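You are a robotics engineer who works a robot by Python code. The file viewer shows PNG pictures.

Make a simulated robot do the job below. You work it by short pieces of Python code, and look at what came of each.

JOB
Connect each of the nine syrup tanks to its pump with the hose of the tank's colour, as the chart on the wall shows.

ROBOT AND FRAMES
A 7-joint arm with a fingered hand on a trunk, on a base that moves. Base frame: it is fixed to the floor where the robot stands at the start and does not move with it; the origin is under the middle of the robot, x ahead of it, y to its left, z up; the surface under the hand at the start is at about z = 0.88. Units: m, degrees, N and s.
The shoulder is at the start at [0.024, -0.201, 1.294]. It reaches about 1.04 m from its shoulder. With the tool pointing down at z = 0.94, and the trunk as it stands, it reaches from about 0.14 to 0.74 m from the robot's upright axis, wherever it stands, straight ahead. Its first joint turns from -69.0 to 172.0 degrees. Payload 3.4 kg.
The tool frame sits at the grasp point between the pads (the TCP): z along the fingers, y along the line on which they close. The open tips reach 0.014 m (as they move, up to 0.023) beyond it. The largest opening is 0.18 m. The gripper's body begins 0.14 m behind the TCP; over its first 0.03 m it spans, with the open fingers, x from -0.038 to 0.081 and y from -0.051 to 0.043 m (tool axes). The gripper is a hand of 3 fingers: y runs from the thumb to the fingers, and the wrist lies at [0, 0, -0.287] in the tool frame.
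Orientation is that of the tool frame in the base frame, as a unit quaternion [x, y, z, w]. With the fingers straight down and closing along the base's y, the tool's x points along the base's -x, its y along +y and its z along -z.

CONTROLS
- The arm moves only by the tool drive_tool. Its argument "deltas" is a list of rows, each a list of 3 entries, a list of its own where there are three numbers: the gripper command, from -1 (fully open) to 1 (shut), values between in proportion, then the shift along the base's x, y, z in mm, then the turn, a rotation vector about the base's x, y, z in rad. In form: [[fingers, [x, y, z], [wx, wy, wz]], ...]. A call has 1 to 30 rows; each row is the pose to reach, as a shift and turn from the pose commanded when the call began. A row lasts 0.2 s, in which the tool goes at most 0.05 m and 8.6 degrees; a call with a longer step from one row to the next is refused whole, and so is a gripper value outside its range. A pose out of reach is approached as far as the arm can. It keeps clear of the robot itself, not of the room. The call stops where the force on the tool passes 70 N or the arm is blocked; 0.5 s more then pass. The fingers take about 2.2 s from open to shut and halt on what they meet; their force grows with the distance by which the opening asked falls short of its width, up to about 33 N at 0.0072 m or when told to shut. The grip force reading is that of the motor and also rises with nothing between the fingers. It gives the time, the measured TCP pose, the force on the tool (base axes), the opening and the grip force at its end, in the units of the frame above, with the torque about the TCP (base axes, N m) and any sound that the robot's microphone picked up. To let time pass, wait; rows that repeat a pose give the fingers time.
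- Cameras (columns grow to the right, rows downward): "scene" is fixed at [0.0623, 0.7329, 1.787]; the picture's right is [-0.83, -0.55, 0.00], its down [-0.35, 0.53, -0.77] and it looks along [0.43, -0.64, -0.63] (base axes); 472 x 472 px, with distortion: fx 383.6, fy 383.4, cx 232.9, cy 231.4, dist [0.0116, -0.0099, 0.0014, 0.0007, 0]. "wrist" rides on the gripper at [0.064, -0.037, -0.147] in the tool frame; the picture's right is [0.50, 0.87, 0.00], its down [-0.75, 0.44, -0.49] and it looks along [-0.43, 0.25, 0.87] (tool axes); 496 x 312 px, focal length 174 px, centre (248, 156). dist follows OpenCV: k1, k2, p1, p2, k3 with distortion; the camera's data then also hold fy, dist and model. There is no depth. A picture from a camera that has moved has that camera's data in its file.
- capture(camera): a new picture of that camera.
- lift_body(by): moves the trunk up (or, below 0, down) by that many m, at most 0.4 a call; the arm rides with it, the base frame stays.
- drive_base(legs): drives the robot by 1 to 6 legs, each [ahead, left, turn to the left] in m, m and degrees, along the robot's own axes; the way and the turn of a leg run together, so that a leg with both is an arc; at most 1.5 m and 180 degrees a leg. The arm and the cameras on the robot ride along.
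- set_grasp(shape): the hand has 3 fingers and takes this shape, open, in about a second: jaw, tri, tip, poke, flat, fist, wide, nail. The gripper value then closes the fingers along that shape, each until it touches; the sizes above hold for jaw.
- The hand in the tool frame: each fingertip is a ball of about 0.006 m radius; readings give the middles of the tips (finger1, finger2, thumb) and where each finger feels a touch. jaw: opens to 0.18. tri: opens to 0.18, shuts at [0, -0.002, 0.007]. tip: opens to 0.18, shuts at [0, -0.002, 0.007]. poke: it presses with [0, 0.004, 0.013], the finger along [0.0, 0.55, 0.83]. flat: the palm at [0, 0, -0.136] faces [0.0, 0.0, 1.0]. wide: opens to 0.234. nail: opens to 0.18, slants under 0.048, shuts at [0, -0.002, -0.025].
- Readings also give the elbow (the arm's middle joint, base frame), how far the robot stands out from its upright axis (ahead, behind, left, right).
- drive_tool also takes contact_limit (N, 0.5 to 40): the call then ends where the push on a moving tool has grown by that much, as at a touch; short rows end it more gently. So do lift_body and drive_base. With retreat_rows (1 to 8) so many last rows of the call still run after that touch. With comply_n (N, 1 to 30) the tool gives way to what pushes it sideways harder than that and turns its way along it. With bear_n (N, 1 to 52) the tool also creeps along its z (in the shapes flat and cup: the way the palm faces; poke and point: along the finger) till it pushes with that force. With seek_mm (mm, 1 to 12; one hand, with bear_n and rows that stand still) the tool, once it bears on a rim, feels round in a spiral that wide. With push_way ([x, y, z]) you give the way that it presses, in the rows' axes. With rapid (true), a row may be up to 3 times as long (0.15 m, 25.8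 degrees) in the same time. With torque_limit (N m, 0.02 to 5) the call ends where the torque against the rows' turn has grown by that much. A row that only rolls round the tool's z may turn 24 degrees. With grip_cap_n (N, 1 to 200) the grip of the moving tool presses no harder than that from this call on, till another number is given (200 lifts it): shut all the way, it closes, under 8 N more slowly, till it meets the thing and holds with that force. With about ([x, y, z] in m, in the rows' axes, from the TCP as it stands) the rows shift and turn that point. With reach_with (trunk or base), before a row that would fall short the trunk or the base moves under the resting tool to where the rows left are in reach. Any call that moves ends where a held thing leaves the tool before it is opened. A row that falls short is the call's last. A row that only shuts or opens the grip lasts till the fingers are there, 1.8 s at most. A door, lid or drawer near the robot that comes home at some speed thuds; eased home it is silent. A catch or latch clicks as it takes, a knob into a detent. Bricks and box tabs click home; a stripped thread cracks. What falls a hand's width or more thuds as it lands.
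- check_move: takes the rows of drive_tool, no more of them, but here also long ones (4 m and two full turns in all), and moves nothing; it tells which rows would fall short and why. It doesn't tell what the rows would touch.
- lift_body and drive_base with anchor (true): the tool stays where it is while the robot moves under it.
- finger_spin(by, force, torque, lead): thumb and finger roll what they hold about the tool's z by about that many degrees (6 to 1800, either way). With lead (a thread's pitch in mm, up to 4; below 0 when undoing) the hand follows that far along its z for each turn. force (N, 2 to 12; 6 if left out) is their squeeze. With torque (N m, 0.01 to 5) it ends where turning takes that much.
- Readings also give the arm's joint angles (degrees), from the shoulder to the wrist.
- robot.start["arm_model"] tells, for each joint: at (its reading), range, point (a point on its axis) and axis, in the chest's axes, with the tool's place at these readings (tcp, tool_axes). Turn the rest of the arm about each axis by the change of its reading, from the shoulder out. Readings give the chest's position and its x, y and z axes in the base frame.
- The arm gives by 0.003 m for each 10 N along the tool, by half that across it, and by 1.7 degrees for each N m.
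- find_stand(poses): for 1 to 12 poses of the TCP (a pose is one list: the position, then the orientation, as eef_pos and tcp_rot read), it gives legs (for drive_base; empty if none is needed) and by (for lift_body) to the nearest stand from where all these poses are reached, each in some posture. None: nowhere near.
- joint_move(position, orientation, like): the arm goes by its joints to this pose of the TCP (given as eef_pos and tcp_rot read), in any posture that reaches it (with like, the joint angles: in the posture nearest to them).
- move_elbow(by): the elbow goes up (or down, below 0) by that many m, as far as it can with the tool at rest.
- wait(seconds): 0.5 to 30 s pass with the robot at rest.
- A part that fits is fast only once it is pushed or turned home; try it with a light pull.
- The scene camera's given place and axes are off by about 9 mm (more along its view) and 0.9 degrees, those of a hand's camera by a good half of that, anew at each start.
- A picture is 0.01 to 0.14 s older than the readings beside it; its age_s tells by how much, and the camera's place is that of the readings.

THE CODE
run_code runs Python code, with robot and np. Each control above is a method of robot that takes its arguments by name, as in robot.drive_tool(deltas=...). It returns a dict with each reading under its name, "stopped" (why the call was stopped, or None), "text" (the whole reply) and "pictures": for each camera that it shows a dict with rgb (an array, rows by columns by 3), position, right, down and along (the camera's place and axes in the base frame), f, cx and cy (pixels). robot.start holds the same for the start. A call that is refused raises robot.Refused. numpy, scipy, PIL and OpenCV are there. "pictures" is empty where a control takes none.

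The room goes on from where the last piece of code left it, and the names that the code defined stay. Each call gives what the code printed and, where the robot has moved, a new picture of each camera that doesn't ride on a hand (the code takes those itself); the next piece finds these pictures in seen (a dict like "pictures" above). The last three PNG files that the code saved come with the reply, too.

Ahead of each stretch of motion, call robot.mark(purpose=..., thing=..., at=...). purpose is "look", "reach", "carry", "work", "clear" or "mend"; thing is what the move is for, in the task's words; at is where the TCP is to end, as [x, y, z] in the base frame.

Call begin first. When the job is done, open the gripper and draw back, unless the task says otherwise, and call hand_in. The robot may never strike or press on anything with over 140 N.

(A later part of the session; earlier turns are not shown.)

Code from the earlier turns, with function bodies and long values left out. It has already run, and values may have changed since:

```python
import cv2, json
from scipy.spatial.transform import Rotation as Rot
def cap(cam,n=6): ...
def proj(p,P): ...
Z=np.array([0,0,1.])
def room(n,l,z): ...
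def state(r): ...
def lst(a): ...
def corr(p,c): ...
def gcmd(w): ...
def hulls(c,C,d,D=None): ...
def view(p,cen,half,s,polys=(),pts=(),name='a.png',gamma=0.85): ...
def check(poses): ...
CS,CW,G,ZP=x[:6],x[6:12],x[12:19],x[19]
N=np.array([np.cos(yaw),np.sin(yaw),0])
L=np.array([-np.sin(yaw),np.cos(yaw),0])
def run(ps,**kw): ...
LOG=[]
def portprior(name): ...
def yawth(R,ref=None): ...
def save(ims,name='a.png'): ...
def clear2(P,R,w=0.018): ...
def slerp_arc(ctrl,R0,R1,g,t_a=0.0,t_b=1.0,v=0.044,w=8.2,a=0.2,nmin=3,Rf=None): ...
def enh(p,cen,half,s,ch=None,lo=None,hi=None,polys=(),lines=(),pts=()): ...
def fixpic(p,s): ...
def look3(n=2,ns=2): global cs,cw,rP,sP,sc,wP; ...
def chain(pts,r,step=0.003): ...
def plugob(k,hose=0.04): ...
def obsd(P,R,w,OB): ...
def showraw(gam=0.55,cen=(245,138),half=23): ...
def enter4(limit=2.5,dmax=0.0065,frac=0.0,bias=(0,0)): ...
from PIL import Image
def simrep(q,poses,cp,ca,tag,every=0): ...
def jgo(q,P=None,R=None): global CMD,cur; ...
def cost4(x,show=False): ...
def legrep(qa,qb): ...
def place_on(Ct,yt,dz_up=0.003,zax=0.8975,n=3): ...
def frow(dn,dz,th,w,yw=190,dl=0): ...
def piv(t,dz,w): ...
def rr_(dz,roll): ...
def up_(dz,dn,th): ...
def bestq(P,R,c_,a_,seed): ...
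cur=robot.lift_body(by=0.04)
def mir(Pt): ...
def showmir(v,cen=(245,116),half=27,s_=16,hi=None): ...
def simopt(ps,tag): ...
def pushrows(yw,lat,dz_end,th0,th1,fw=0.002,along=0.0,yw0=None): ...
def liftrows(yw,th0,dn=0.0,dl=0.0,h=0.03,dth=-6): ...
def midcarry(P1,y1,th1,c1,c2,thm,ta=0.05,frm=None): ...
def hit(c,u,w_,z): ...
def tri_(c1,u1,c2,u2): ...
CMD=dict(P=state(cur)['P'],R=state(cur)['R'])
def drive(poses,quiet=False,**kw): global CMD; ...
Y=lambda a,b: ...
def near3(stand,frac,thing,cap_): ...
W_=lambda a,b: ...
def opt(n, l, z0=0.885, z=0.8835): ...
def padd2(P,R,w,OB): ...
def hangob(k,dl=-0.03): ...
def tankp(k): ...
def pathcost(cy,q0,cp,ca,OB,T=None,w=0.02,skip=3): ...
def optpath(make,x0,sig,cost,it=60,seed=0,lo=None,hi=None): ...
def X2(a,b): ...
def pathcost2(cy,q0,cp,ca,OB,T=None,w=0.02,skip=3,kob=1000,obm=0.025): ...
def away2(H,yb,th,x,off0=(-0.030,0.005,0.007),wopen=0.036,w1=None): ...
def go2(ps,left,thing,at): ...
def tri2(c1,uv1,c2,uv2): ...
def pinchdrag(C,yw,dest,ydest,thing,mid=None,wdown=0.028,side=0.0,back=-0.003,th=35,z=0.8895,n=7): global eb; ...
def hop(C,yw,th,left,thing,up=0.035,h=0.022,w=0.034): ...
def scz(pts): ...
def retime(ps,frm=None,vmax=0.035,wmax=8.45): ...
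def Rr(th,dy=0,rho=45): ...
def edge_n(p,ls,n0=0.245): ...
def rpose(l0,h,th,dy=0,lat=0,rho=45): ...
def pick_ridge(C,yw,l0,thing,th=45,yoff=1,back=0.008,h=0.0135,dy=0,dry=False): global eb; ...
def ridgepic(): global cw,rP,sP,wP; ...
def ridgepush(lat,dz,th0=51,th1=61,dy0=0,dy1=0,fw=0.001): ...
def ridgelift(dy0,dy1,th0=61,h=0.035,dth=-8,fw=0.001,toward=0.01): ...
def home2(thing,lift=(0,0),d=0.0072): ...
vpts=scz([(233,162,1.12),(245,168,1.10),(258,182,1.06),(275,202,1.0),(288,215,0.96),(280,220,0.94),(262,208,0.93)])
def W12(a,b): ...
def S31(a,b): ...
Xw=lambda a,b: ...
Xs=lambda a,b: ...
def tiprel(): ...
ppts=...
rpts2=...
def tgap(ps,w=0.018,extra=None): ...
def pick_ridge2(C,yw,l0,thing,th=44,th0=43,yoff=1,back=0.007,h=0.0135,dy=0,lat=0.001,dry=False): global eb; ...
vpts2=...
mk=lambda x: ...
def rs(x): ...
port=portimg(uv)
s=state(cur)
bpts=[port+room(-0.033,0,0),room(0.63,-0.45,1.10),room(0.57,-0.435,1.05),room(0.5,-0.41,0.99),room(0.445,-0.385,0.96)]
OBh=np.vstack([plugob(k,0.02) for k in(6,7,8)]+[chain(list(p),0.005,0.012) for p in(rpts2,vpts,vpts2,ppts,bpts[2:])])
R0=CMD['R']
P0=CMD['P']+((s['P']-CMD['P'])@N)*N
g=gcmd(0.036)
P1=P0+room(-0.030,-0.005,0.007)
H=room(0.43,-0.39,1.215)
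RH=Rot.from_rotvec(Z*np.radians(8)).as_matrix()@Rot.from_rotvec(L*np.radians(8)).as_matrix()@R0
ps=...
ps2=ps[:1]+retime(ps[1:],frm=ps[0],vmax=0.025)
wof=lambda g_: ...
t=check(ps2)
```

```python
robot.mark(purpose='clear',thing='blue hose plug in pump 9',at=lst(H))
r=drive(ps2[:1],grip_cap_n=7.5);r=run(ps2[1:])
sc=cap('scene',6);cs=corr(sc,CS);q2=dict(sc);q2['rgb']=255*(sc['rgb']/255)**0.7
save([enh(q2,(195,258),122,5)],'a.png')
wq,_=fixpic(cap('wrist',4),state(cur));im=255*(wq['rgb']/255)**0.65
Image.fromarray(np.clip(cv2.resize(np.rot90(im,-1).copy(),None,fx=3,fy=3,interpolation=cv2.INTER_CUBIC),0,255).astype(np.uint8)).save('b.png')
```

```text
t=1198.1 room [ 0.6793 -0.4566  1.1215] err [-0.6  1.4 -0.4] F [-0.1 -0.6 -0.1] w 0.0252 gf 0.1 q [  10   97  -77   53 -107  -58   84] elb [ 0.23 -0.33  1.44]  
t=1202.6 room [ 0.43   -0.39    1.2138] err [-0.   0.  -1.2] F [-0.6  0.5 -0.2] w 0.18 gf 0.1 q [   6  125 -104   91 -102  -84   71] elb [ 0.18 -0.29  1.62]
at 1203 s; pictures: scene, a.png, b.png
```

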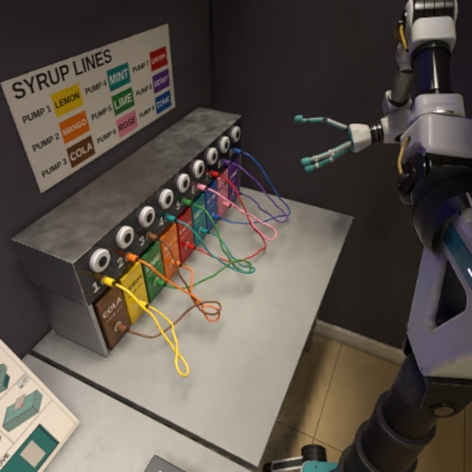

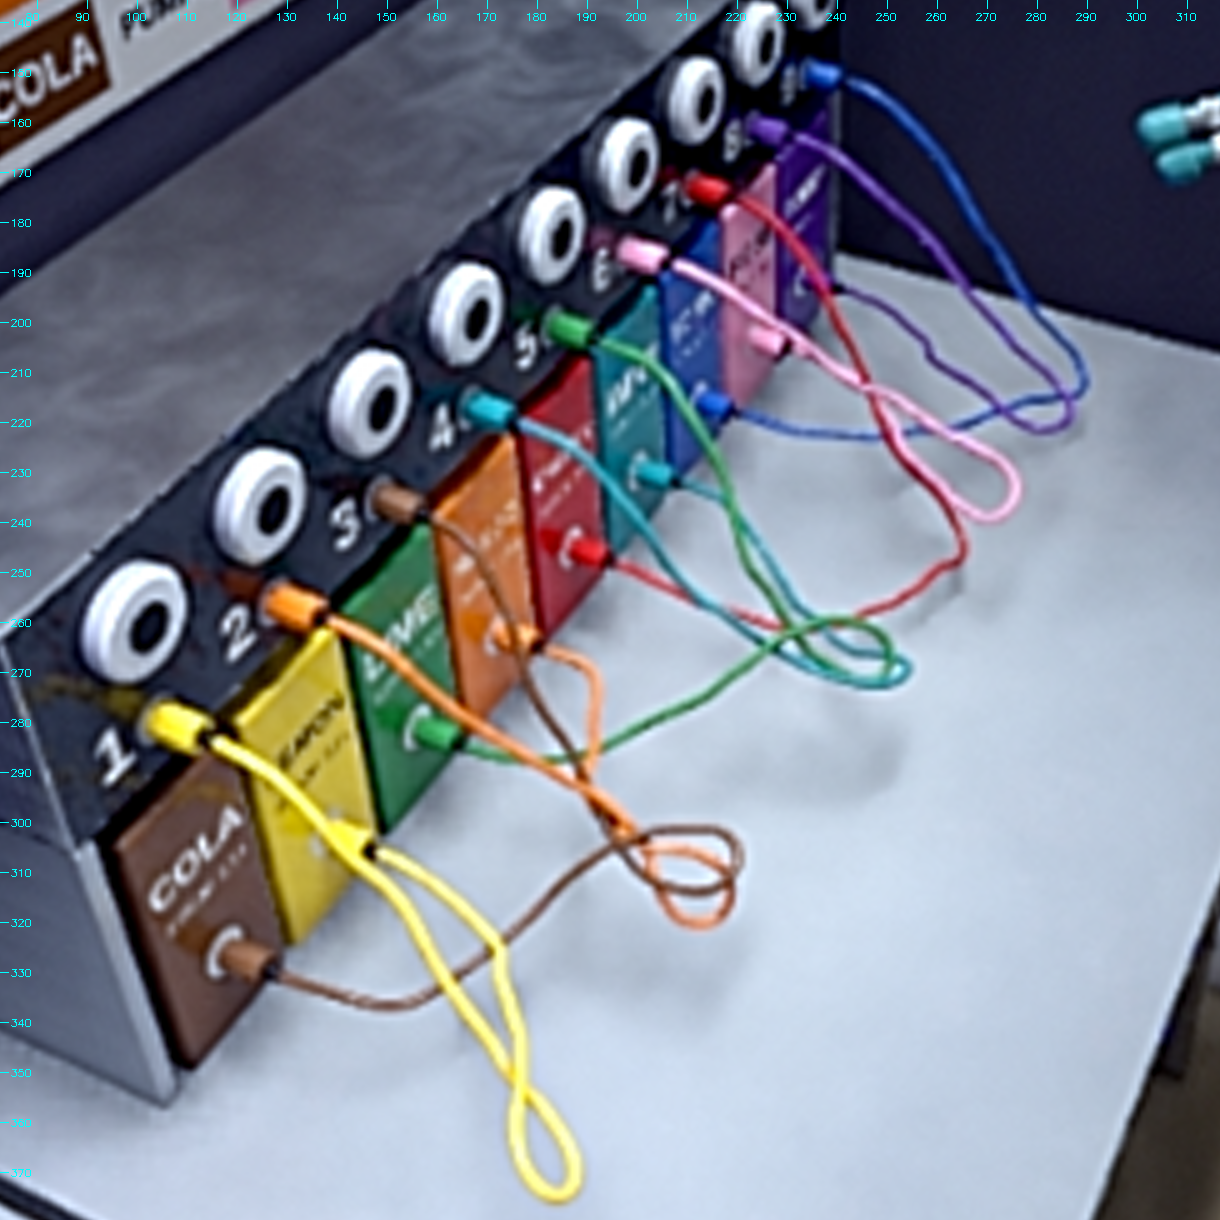

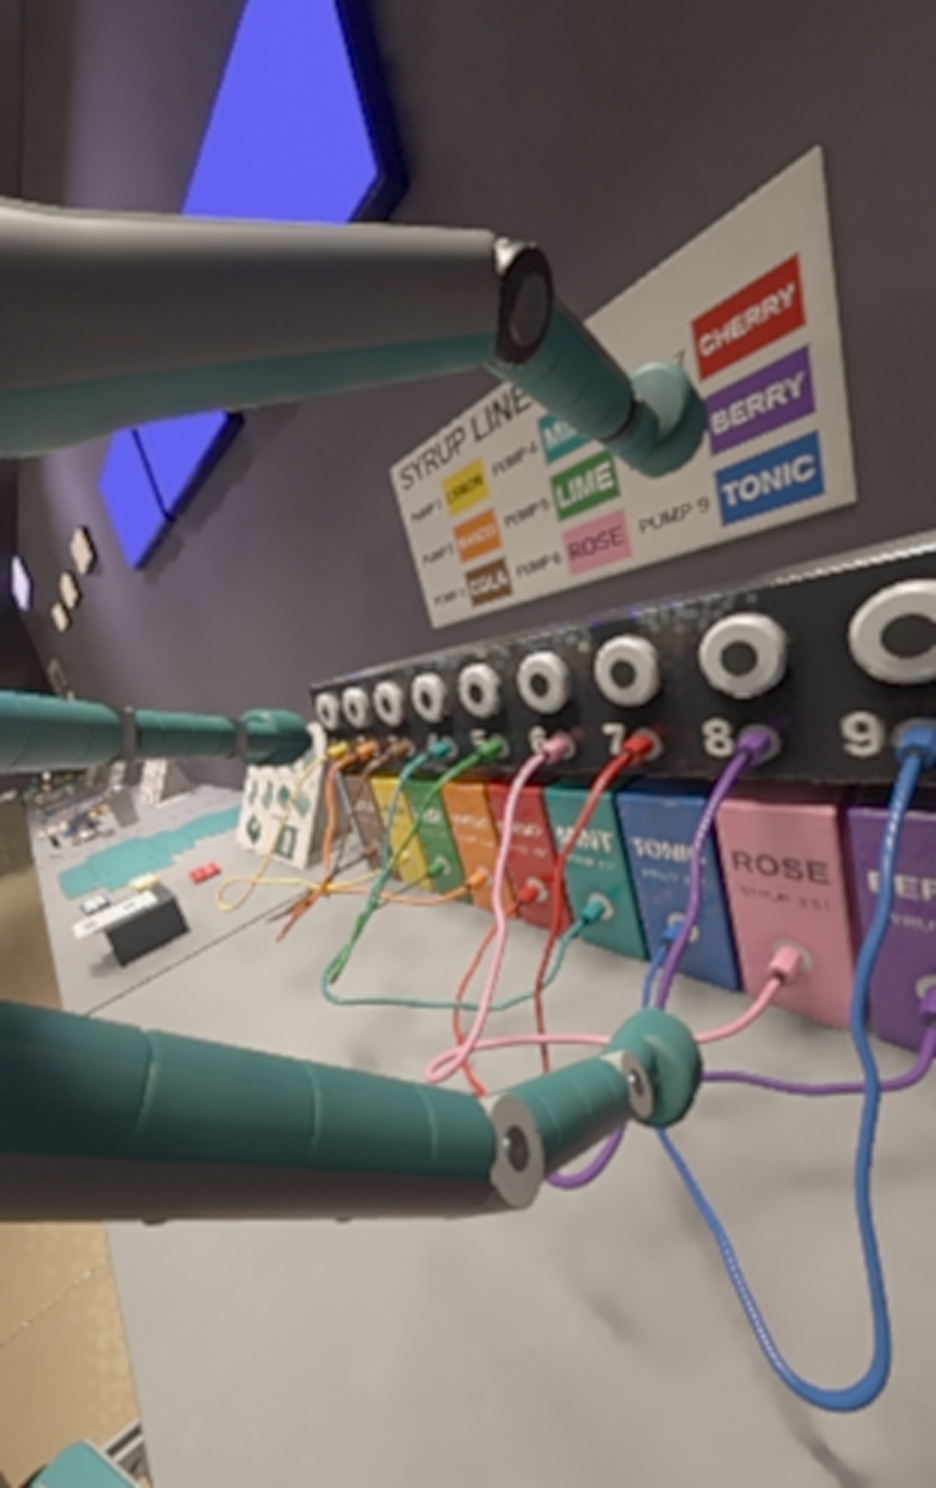

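```python
tiles=[]
for f in(portprior,tankp):
    row=[]
    for k in range(1,10):
        p=f(k);C=p-0.0124*N;c_=proj(cs,C)[0]
        row.append(view(q2,c_,10,10,[h+np.array([-0.7,0.1]) for h in hulls(cs,C,N)[::2]],(),None,1.0))
    tiles.append(np.hstack(row))
im=np.vstack(tiles)
s0=robot.start['pictures']['scene']['rgb'].astype(np.float32)
Image.fromarray(im.astype(np.uint8)).save('a.png')
two=np.hstack([255*(s0/255)**0.7,q2['rgb']]);Image.fromarray(np.clip(cv2.resize(two,None,fx=2,fy=2,interpolation=cv2.INTER_CUBIC),0,255).astype(np.uint8)).save('b.png')
print([ (t,r_['time']) for t,r_ in LOG if r_.get('heard')])
```

```text
[('pressed', 221.1), ('half', 312.7), ('pressed', 374.9), ('more', 420.9), ('more', 484.0), ('pressed', 518.6), ('pressed', 559.9), ('pressed', 656.7), ('pressed', 714.3), ('pressed', 810.3), ('pressed', 885.4), ('more', 948.1), ('pressed', 991.8), ('pressed', 1024.0), ('pressed', 1066.5), ('pressed', 1123.0), ('pressed', 1196.2)]
at 1203 s; pictures: a.png, b.png
```

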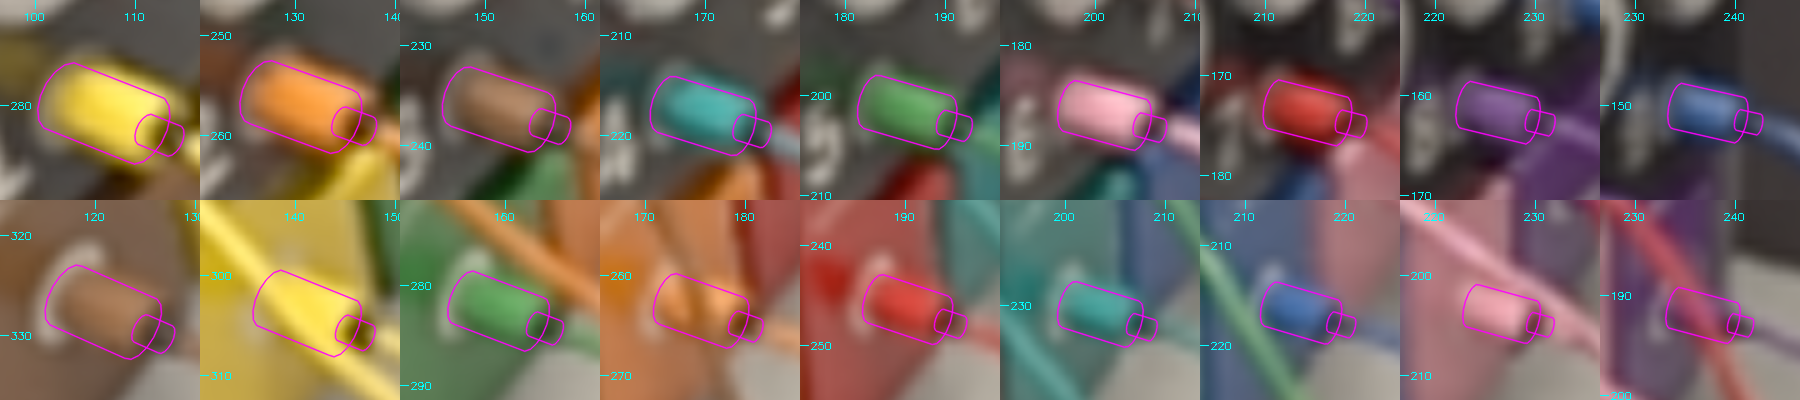

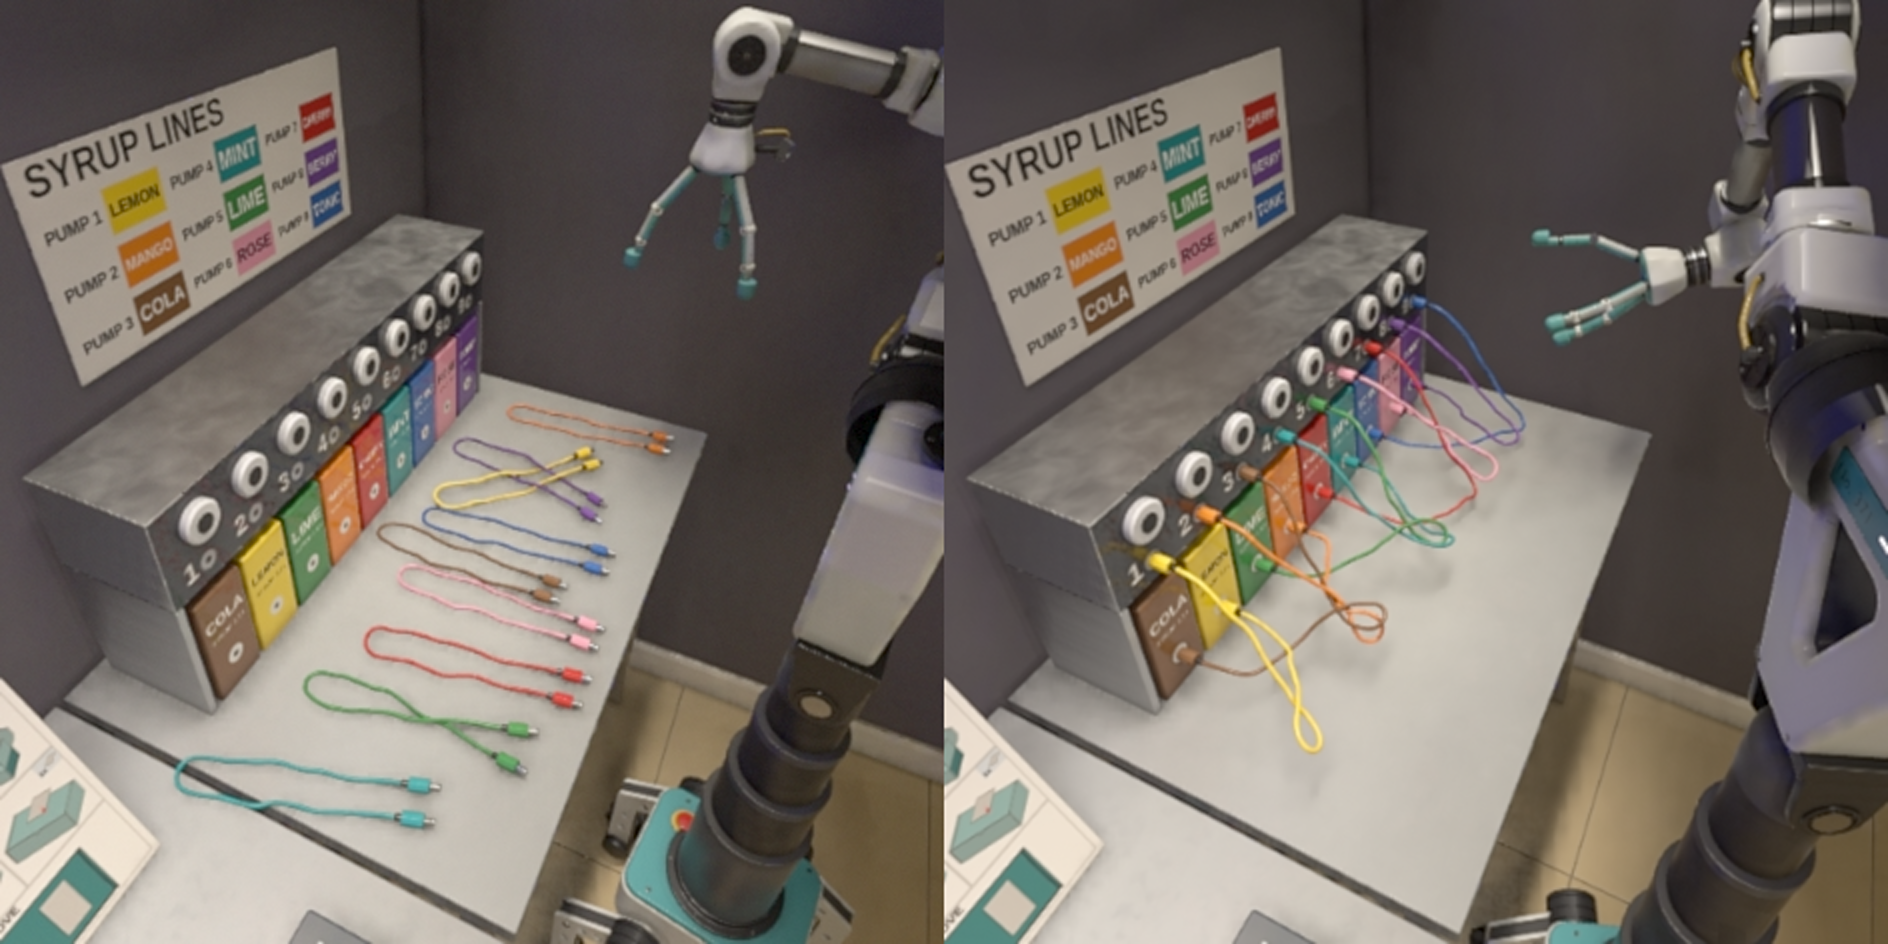

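Request:
hand_in()

```text
Handed in.
```

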